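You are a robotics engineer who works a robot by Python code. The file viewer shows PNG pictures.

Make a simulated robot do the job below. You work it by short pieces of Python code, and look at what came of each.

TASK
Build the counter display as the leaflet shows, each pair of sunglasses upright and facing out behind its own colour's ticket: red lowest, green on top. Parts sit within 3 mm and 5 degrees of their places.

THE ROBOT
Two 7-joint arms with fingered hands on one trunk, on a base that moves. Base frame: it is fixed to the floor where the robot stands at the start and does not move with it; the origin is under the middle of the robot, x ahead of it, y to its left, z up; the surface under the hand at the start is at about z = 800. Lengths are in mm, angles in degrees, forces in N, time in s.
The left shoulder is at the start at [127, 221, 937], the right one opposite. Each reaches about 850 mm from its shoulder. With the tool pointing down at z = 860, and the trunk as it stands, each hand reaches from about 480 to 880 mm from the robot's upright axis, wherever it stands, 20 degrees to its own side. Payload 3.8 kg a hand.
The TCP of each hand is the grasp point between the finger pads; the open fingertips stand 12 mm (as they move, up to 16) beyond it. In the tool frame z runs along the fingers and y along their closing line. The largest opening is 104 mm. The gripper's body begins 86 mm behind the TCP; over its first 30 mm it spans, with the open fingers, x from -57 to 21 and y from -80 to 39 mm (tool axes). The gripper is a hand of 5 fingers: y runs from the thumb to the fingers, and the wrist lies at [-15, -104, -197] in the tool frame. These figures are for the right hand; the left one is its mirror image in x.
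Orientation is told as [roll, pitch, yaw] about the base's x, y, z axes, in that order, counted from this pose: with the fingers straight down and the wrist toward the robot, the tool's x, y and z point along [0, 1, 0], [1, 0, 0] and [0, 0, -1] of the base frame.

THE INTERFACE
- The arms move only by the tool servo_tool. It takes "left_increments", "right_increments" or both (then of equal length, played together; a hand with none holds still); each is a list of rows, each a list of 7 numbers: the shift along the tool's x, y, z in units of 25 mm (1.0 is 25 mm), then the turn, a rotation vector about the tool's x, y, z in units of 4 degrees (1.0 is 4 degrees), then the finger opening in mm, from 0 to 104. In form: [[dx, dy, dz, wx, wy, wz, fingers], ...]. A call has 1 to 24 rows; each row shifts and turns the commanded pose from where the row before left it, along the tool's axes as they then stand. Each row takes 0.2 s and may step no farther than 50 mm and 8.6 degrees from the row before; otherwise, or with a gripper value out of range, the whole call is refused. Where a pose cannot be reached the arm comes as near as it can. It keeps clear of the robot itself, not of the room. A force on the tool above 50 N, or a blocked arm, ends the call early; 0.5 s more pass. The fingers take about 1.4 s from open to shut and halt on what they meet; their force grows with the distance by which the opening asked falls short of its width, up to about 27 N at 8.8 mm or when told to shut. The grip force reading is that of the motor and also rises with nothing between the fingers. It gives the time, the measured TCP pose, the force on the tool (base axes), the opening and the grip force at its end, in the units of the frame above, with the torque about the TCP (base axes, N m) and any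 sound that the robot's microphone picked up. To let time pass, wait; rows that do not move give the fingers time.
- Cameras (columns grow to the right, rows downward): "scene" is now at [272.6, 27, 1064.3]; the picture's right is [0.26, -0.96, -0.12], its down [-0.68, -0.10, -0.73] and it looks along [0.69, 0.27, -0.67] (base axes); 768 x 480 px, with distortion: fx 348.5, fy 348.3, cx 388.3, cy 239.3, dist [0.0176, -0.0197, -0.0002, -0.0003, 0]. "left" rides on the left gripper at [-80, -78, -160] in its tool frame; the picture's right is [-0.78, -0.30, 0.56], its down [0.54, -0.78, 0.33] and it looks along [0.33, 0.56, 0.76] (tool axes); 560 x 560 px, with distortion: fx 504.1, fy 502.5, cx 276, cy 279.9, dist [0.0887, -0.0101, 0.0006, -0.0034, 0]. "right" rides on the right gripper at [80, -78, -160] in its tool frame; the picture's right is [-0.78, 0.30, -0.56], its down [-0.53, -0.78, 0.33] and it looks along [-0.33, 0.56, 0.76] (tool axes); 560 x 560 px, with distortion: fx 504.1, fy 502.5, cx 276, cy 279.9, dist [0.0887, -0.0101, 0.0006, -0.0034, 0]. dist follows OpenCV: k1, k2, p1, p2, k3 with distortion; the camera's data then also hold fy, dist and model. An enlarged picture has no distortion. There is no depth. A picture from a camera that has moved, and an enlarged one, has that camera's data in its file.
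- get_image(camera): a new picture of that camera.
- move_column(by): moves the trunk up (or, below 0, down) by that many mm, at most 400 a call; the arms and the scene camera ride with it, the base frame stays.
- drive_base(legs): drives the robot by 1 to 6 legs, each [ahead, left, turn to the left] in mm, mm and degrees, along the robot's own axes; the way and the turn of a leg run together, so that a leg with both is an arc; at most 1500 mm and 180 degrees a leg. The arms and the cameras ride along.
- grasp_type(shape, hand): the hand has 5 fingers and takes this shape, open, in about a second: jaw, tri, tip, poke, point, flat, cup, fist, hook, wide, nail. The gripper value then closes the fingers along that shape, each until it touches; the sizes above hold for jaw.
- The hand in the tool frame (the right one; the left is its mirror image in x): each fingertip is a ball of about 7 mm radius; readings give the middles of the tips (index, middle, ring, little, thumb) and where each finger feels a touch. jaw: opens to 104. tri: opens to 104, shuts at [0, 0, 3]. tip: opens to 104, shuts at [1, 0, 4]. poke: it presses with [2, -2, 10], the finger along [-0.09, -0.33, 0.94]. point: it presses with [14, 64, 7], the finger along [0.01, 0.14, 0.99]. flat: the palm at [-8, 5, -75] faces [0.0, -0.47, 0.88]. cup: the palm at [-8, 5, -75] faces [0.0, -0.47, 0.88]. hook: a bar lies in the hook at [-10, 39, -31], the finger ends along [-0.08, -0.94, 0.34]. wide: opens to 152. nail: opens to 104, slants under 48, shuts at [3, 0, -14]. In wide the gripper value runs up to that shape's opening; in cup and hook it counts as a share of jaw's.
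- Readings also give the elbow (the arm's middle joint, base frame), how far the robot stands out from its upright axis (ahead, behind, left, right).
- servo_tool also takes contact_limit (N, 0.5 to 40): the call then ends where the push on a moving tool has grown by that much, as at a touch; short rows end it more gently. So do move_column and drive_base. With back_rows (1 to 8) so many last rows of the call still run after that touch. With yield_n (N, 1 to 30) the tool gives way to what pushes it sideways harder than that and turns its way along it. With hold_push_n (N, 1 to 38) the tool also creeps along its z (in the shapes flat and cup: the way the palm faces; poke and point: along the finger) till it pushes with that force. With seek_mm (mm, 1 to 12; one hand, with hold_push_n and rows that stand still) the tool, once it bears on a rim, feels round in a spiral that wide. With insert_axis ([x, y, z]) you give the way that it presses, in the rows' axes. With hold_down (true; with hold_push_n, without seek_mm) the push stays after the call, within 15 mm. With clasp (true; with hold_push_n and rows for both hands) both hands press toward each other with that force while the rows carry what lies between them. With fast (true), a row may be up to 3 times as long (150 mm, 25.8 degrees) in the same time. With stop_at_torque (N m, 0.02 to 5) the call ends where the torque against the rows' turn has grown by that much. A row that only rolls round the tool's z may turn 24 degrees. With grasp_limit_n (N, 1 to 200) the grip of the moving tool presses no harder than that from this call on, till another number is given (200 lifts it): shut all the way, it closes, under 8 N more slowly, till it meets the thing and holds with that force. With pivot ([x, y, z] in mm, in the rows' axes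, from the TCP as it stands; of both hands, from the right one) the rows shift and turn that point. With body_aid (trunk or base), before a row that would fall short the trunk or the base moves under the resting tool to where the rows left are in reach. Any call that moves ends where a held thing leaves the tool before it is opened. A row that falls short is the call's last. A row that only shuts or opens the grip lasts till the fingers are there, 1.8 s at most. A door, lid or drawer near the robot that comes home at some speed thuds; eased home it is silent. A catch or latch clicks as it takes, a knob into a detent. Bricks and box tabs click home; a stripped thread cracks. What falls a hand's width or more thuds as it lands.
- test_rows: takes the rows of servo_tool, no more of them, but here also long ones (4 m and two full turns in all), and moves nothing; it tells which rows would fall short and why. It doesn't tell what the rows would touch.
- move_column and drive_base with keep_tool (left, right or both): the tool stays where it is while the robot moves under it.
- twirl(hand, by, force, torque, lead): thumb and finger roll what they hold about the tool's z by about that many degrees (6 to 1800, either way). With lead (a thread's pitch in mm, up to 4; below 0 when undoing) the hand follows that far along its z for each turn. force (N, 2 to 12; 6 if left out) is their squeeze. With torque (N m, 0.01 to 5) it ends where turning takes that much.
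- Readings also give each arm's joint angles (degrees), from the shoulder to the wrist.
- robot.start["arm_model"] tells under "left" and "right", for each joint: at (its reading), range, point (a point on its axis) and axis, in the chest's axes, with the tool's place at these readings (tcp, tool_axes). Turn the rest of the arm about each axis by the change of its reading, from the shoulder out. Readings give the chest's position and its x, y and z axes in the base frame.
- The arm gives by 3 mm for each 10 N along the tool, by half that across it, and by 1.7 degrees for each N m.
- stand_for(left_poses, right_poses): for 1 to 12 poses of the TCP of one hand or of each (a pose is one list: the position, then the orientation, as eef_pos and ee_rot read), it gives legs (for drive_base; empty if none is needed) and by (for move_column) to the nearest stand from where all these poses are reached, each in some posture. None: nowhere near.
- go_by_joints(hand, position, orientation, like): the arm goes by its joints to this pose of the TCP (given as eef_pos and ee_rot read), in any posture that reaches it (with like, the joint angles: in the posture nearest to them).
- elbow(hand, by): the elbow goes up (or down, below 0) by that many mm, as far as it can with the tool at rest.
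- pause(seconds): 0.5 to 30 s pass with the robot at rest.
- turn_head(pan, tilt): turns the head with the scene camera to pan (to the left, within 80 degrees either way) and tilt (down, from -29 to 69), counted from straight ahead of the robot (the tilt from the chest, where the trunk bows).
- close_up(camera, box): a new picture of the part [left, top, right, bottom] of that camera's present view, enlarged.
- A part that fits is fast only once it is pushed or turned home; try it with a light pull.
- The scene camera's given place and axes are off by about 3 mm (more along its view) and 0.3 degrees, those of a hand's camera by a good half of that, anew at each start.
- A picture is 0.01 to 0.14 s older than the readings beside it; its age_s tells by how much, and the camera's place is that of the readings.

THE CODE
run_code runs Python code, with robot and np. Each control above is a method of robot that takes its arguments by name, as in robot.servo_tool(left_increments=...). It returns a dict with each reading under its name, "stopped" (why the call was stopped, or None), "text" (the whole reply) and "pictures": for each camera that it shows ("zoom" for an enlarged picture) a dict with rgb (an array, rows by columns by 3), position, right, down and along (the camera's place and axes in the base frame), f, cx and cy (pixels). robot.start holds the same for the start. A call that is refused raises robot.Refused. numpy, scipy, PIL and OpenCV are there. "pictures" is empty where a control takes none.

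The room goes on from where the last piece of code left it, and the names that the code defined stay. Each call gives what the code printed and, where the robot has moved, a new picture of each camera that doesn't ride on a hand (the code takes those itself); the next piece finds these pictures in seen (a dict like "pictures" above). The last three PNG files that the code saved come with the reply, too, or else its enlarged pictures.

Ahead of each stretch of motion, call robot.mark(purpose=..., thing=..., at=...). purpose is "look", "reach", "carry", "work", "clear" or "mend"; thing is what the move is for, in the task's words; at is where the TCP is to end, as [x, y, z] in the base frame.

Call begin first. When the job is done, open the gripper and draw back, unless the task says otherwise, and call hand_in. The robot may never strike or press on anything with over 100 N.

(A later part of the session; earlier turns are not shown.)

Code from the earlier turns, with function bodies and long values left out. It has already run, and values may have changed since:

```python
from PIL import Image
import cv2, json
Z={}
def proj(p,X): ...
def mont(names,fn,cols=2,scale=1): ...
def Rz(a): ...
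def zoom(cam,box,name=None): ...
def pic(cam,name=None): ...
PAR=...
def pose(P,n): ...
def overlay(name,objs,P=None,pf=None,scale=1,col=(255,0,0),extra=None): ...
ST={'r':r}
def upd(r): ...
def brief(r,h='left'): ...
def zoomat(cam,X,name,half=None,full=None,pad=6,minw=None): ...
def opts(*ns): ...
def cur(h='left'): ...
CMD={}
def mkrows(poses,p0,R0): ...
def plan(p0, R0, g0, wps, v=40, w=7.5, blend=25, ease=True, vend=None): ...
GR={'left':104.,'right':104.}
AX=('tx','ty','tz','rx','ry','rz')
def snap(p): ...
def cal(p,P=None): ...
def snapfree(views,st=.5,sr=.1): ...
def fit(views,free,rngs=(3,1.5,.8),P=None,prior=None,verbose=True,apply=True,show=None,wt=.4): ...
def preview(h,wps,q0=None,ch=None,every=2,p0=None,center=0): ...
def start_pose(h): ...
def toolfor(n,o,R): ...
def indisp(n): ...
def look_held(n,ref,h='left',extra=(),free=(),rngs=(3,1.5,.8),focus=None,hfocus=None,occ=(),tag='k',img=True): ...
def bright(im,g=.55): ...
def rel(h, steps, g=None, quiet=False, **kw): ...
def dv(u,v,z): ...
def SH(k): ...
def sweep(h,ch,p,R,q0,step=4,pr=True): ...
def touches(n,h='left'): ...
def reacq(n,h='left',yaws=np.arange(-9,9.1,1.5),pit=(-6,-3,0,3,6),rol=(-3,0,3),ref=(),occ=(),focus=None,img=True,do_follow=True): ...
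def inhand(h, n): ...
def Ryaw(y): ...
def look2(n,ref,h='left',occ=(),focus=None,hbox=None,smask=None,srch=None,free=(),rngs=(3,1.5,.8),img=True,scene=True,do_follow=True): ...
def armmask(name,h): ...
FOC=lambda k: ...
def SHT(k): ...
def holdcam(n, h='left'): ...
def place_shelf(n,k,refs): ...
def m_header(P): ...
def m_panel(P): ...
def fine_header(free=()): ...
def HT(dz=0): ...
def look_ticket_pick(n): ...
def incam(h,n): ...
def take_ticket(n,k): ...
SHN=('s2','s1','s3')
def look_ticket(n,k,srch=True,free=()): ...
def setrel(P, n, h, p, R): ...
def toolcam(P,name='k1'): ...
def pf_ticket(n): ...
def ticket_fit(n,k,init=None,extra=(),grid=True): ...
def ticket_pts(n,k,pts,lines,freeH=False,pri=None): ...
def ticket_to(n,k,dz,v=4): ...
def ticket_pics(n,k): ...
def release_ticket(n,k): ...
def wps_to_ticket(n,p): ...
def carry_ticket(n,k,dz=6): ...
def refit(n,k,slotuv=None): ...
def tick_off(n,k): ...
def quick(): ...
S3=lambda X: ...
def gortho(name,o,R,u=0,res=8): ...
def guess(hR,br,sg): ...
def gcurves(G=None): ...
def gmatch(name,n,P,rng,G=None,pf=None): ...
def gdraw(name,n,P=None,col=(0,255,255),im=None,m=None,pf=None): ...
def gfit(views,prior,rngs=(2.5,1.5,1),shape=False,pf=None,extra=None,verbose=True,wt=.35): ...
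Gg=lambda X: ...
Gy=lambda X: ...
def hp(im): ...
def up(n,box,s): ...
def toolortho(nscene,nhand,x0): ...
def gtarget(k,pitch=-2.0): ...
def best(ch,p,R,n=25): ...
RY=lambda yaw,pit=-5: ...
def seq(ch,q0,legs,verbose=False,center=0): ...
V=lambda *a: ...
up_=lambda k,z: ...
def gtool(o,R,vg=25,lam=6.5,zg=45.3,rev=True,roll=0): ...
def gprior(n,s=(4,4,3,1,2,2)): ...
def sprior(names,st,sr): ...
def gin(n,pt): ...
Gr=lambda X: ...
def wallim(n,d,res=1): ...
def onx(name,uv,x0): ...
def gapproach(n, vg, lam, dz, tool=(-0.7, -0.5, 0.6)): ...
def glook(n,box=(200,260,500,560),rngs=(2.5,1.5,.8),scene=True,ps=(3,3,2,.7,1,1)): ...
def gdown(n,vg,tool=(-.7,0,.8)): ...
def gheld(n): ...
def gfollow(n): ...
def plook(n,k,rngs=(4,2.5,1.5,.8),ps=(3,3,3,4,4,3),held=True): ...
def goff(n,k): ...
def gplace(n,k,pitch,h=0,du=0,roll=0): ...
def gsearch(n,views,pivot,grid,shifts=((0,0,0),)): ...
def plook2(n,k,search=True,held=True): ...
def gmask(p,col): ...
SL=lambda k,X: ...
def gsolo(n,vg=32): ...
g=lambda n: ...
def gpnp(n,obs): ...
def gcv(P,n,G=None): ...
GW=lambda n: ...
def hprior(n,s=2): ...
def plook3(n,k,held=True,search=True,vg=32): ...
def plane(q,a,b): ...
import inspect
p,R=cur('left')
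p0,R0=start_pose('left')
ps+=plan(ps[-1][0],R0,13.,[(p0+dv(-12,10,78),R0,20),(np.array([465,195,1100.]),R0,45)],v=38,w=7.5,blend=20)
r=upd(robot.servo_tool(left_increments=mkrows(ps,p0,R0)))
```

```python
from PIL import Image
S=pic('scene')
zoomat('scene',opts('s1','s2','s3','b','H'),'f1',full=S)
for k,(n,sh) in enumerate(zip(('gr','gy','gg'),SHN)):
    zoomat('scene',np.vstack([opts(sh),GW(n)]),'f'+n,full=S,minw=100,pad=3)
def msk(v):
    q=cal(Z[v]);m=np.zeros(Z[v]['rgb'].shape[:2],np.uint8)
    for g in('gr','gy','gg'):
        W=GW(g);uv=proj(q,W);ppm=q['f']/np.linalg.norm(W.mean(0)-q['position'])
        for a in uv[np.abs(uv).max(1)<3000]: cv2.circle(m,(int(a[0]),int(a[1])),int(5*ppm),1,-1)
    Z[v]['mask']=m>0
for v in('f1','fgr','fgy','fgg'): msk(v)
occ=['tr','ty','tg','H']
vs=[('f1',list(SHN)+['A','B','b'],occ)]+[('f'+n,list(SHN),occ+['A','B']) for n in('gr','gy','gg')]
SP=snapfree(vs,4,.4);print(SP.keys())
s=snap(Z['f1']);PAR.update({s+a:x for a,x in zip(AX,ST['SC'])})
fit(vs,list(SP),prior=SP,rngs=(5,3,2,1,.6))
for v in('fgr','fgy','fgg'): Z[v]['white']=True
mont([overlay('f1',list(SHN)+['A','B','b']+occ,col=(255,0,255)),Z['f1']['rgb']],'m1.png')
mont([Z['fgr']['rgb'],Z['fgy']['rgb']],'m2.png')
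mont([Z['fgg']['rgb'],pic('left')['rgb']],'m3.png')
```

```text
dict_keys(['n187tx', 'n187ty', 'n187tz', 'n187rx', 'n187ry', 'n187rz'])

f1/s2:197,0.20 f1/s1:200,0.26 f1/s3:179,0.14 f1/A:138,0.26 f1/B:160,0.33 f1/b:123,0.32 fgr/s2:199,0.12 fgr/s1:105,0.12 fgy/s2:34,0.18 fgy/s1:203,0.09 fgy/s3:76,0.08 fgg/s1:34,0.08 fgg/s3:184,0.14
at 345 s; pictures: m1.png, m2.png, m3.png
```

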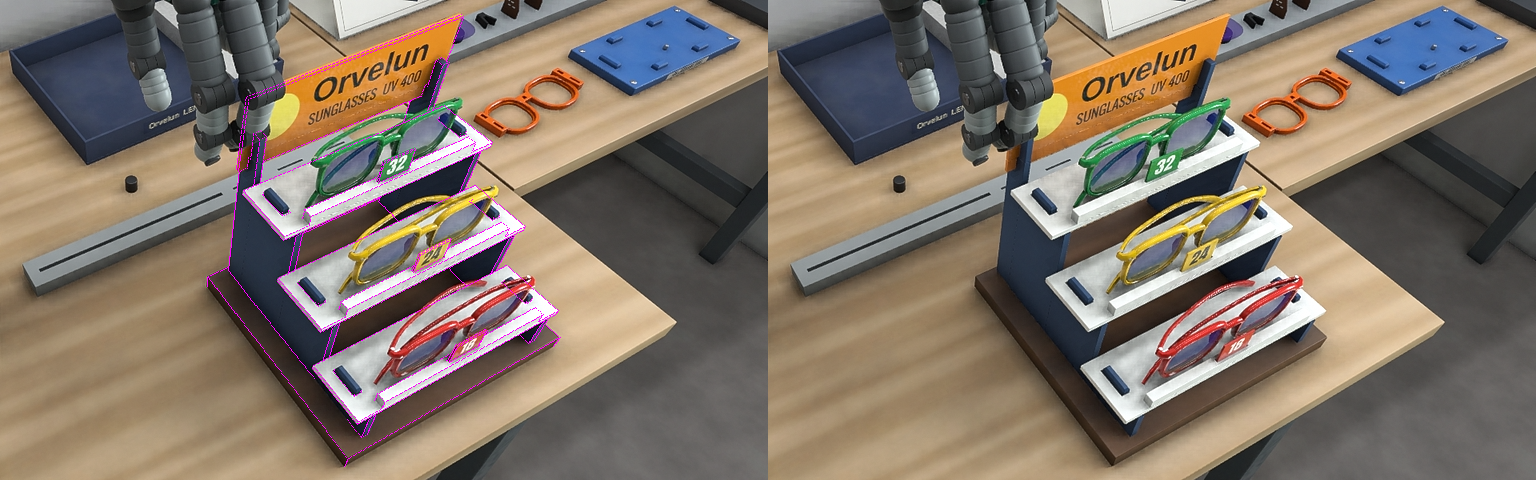

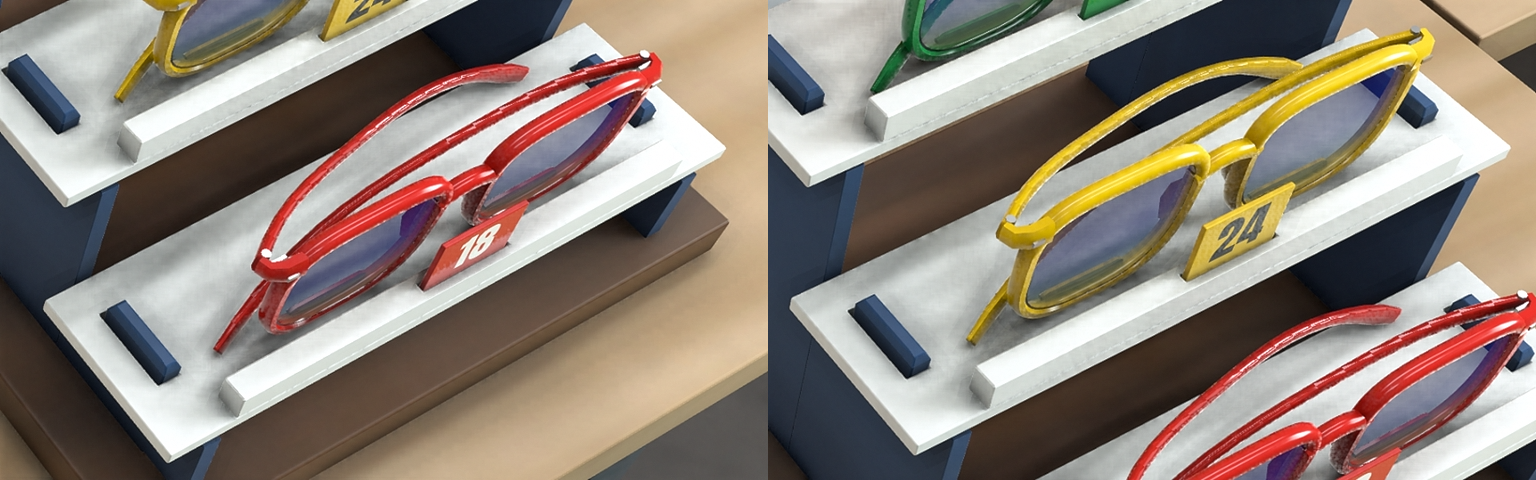

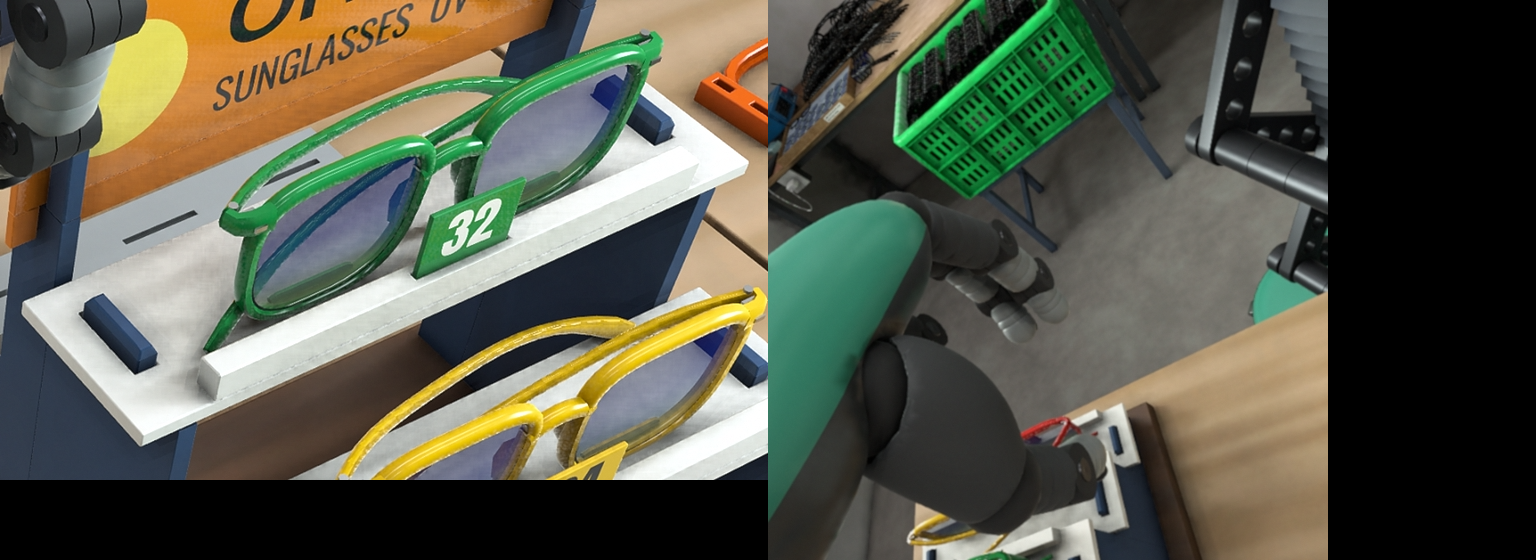

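```python
def onplane(v,uv,k,z):
    q=cal(Z[v]);d=np.array(q['along'])+np.array(q['right'])*(uv[0]-q['cx'])/q['f']+np.array(q['down'])*(uv[1]-q['cy'])/q['f']
    o,Rs=pose(PAR,SHN[k]);p_=Rs.T@(np.array(q['position'])-o);d=Rs.T@d
    return p_+d*(z-p_[2])/d[2]
pins={'gr':[(267,254),(644,55)],'gy':[(244,219),(648,32)],'gg':[(234,205),(648,37)]}
for k,n in enumerate(('gr','gy','gg')):
    for z in (44,45,46):
        a,b_=[onplane('f'+n,uv,k,z) for uv in pins[n]]
        print(n,z,np.round(a,1),np.round(b_,1),'centre',np.round((a+b_)/2,1),'len %.1f'%np.linalg.norm(a-b_),'yaw %.1f'%np.degrees(np.arctan2(-(a-b_)[0],(a-b_)[1])))
    goff(n,k)
for k,t in enumerate(('tr','ty','tg')):
    print(t,SL(k,pose(PAR,t)[0]))
zoomat('scene',opts('H'),'fH',full=S)
mont([overlay('f'+n,[t,sh],col=(255,0,255)) for n,t,sh in (('gr','tr','s2'),('gy','ty','s1'))],'m2.png')
mont([overlay('fgg',['tg','s3','H','A','B'],col=(255,0,255)),overlay('fH',['H','s3','A','B'],col=(255,0,255))],'m3.png')
```

```text
gr 44 [19.4 65.2 44. ] [ 19.2 -68.5  44. ] centre [19.3 -1.7 44. ] len 133.6 yaw -0.1
gr 45 [19.  65.8 45. ] [ 18.8 -67.6  45. ] centre [18.9 -0.9 45. ] len 133.4 yaw -0.1
gr 46 [18.7 66.4 46. ] [ 18.4 -66.7  46. ] centre [18.6 -0.1 46. ] len 133.1 yaw -0.1
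gr base [15.2, 0.0, 0.3] mid [14.3, 0.0, 25.3] lens feet [15.2, 36.0, 0.2] [15.1, -36.0, 0.4] tips [47.6, -69.0, 2.6] [20.2, 72.0, 1.4] ang [-0.1, -2.0, -0.0]
gy 44 [22.3 64.5 44. ] [ 20.9 -68.6  44. ] centre [21.6 -2.  44. ] len 133.1 yaw -0.6
gy 45 [21.7 65.2 45. ] [ 20.4 -67.6  45. ] centre [21.  -1.2 45. ] len 132.8 yaw -0.6
gy 46 [21.1 65.9 46. ] [ 19.8 -66.6  46. ] centre [20.5 -0.3 46. ] len 132.5 yaw -0.6
gy base [16.8, -1.2, 0.5] mid [15.9, -0.7, 25.5] lens feet [16.8, 34.8, -0.2] [16.8, -37.2, 1.1] tips [49.4, -70.1, 3.9] [21.7, 70.8, 0.4] ang [-1.0, -2.1, 0.1]
gg 44 [22.1 65.3 44. ] [ 20.1 -67.8  44. ] centre [21.1 -1.2 44. ] len 133.1 yaw -0.9
gg 45 [21.4 66.1 45. ] [ 19.3 -66.6  45. ] centre [20.3 -0.3 45. ] len 132.7 yaw -0.9
gg 46 [20.6 66.8 46. ] [ 18.6 -65.5  46. ] centre [19.6  0.7 46. ] len 132.4 yaw -0.9
gg base [16.3, -0.4, 0.9] mid [15.7, -0.1, 25.9] lens feet [16.5, 35.6, 0.4] [16.2, -36.4, 1.3] tips [48.6, -69.5, 3.5] [21.6, 71.6, 1.1] ang [-0.7, -1.5, -0.2]
tr [ 4.   0.  30.5]
ty [ 4.  -0.  30.5]
tg [ 4. -0. 30.]
at 345 s; pictures: m2.png, m3.png
```

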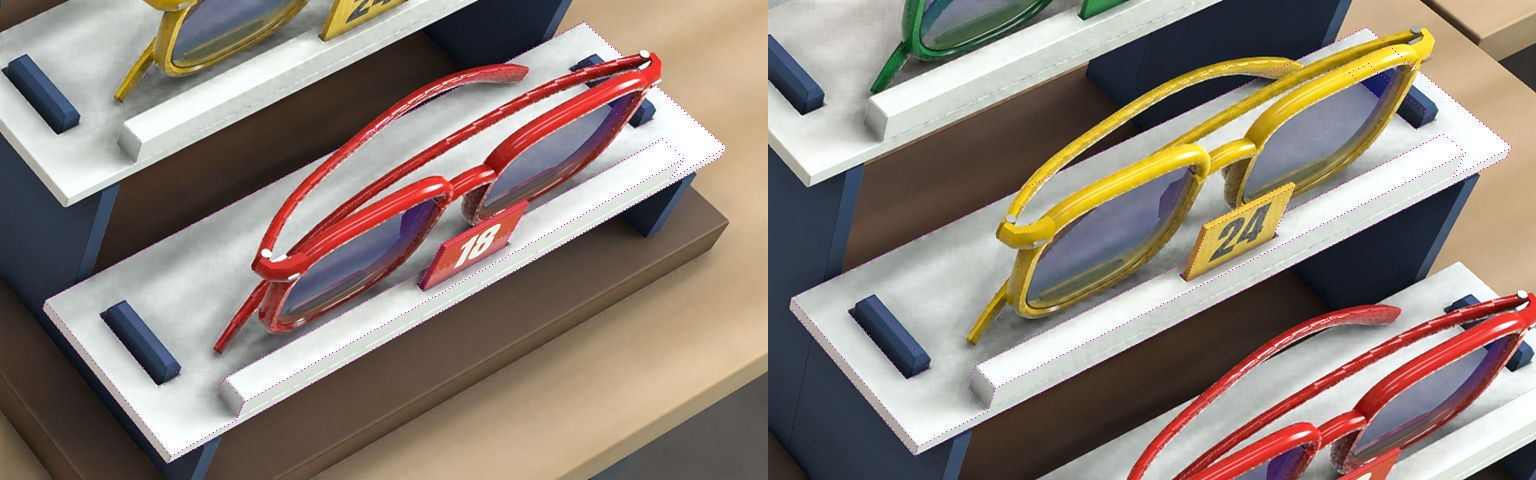

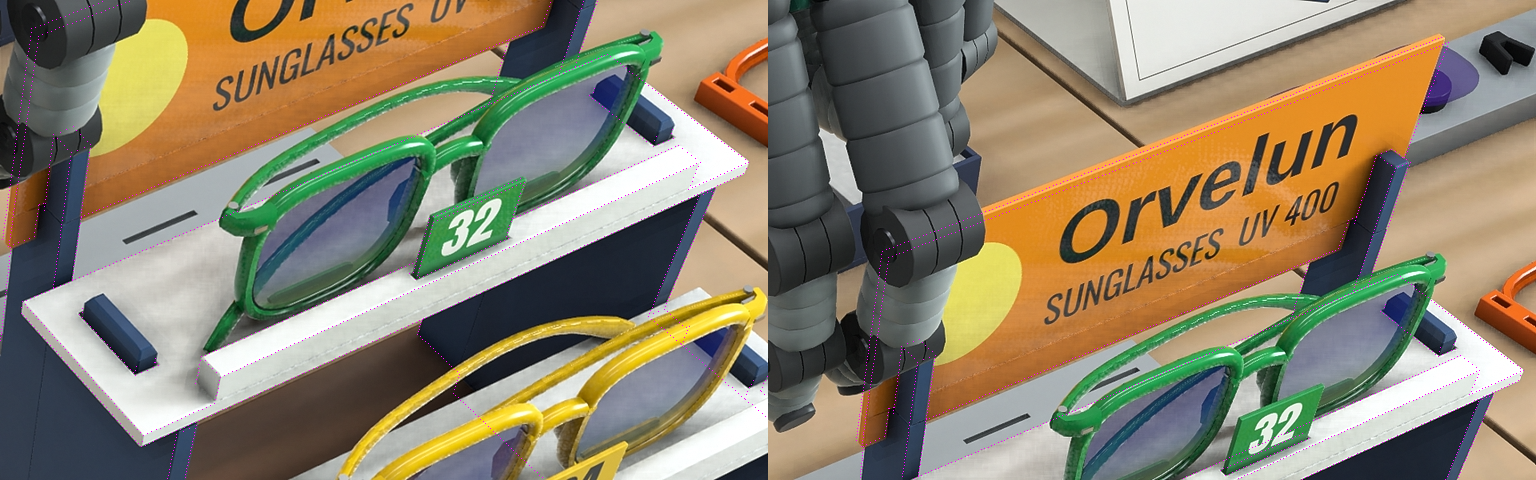

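Request:
hand_in()

```text
Handed in.
```

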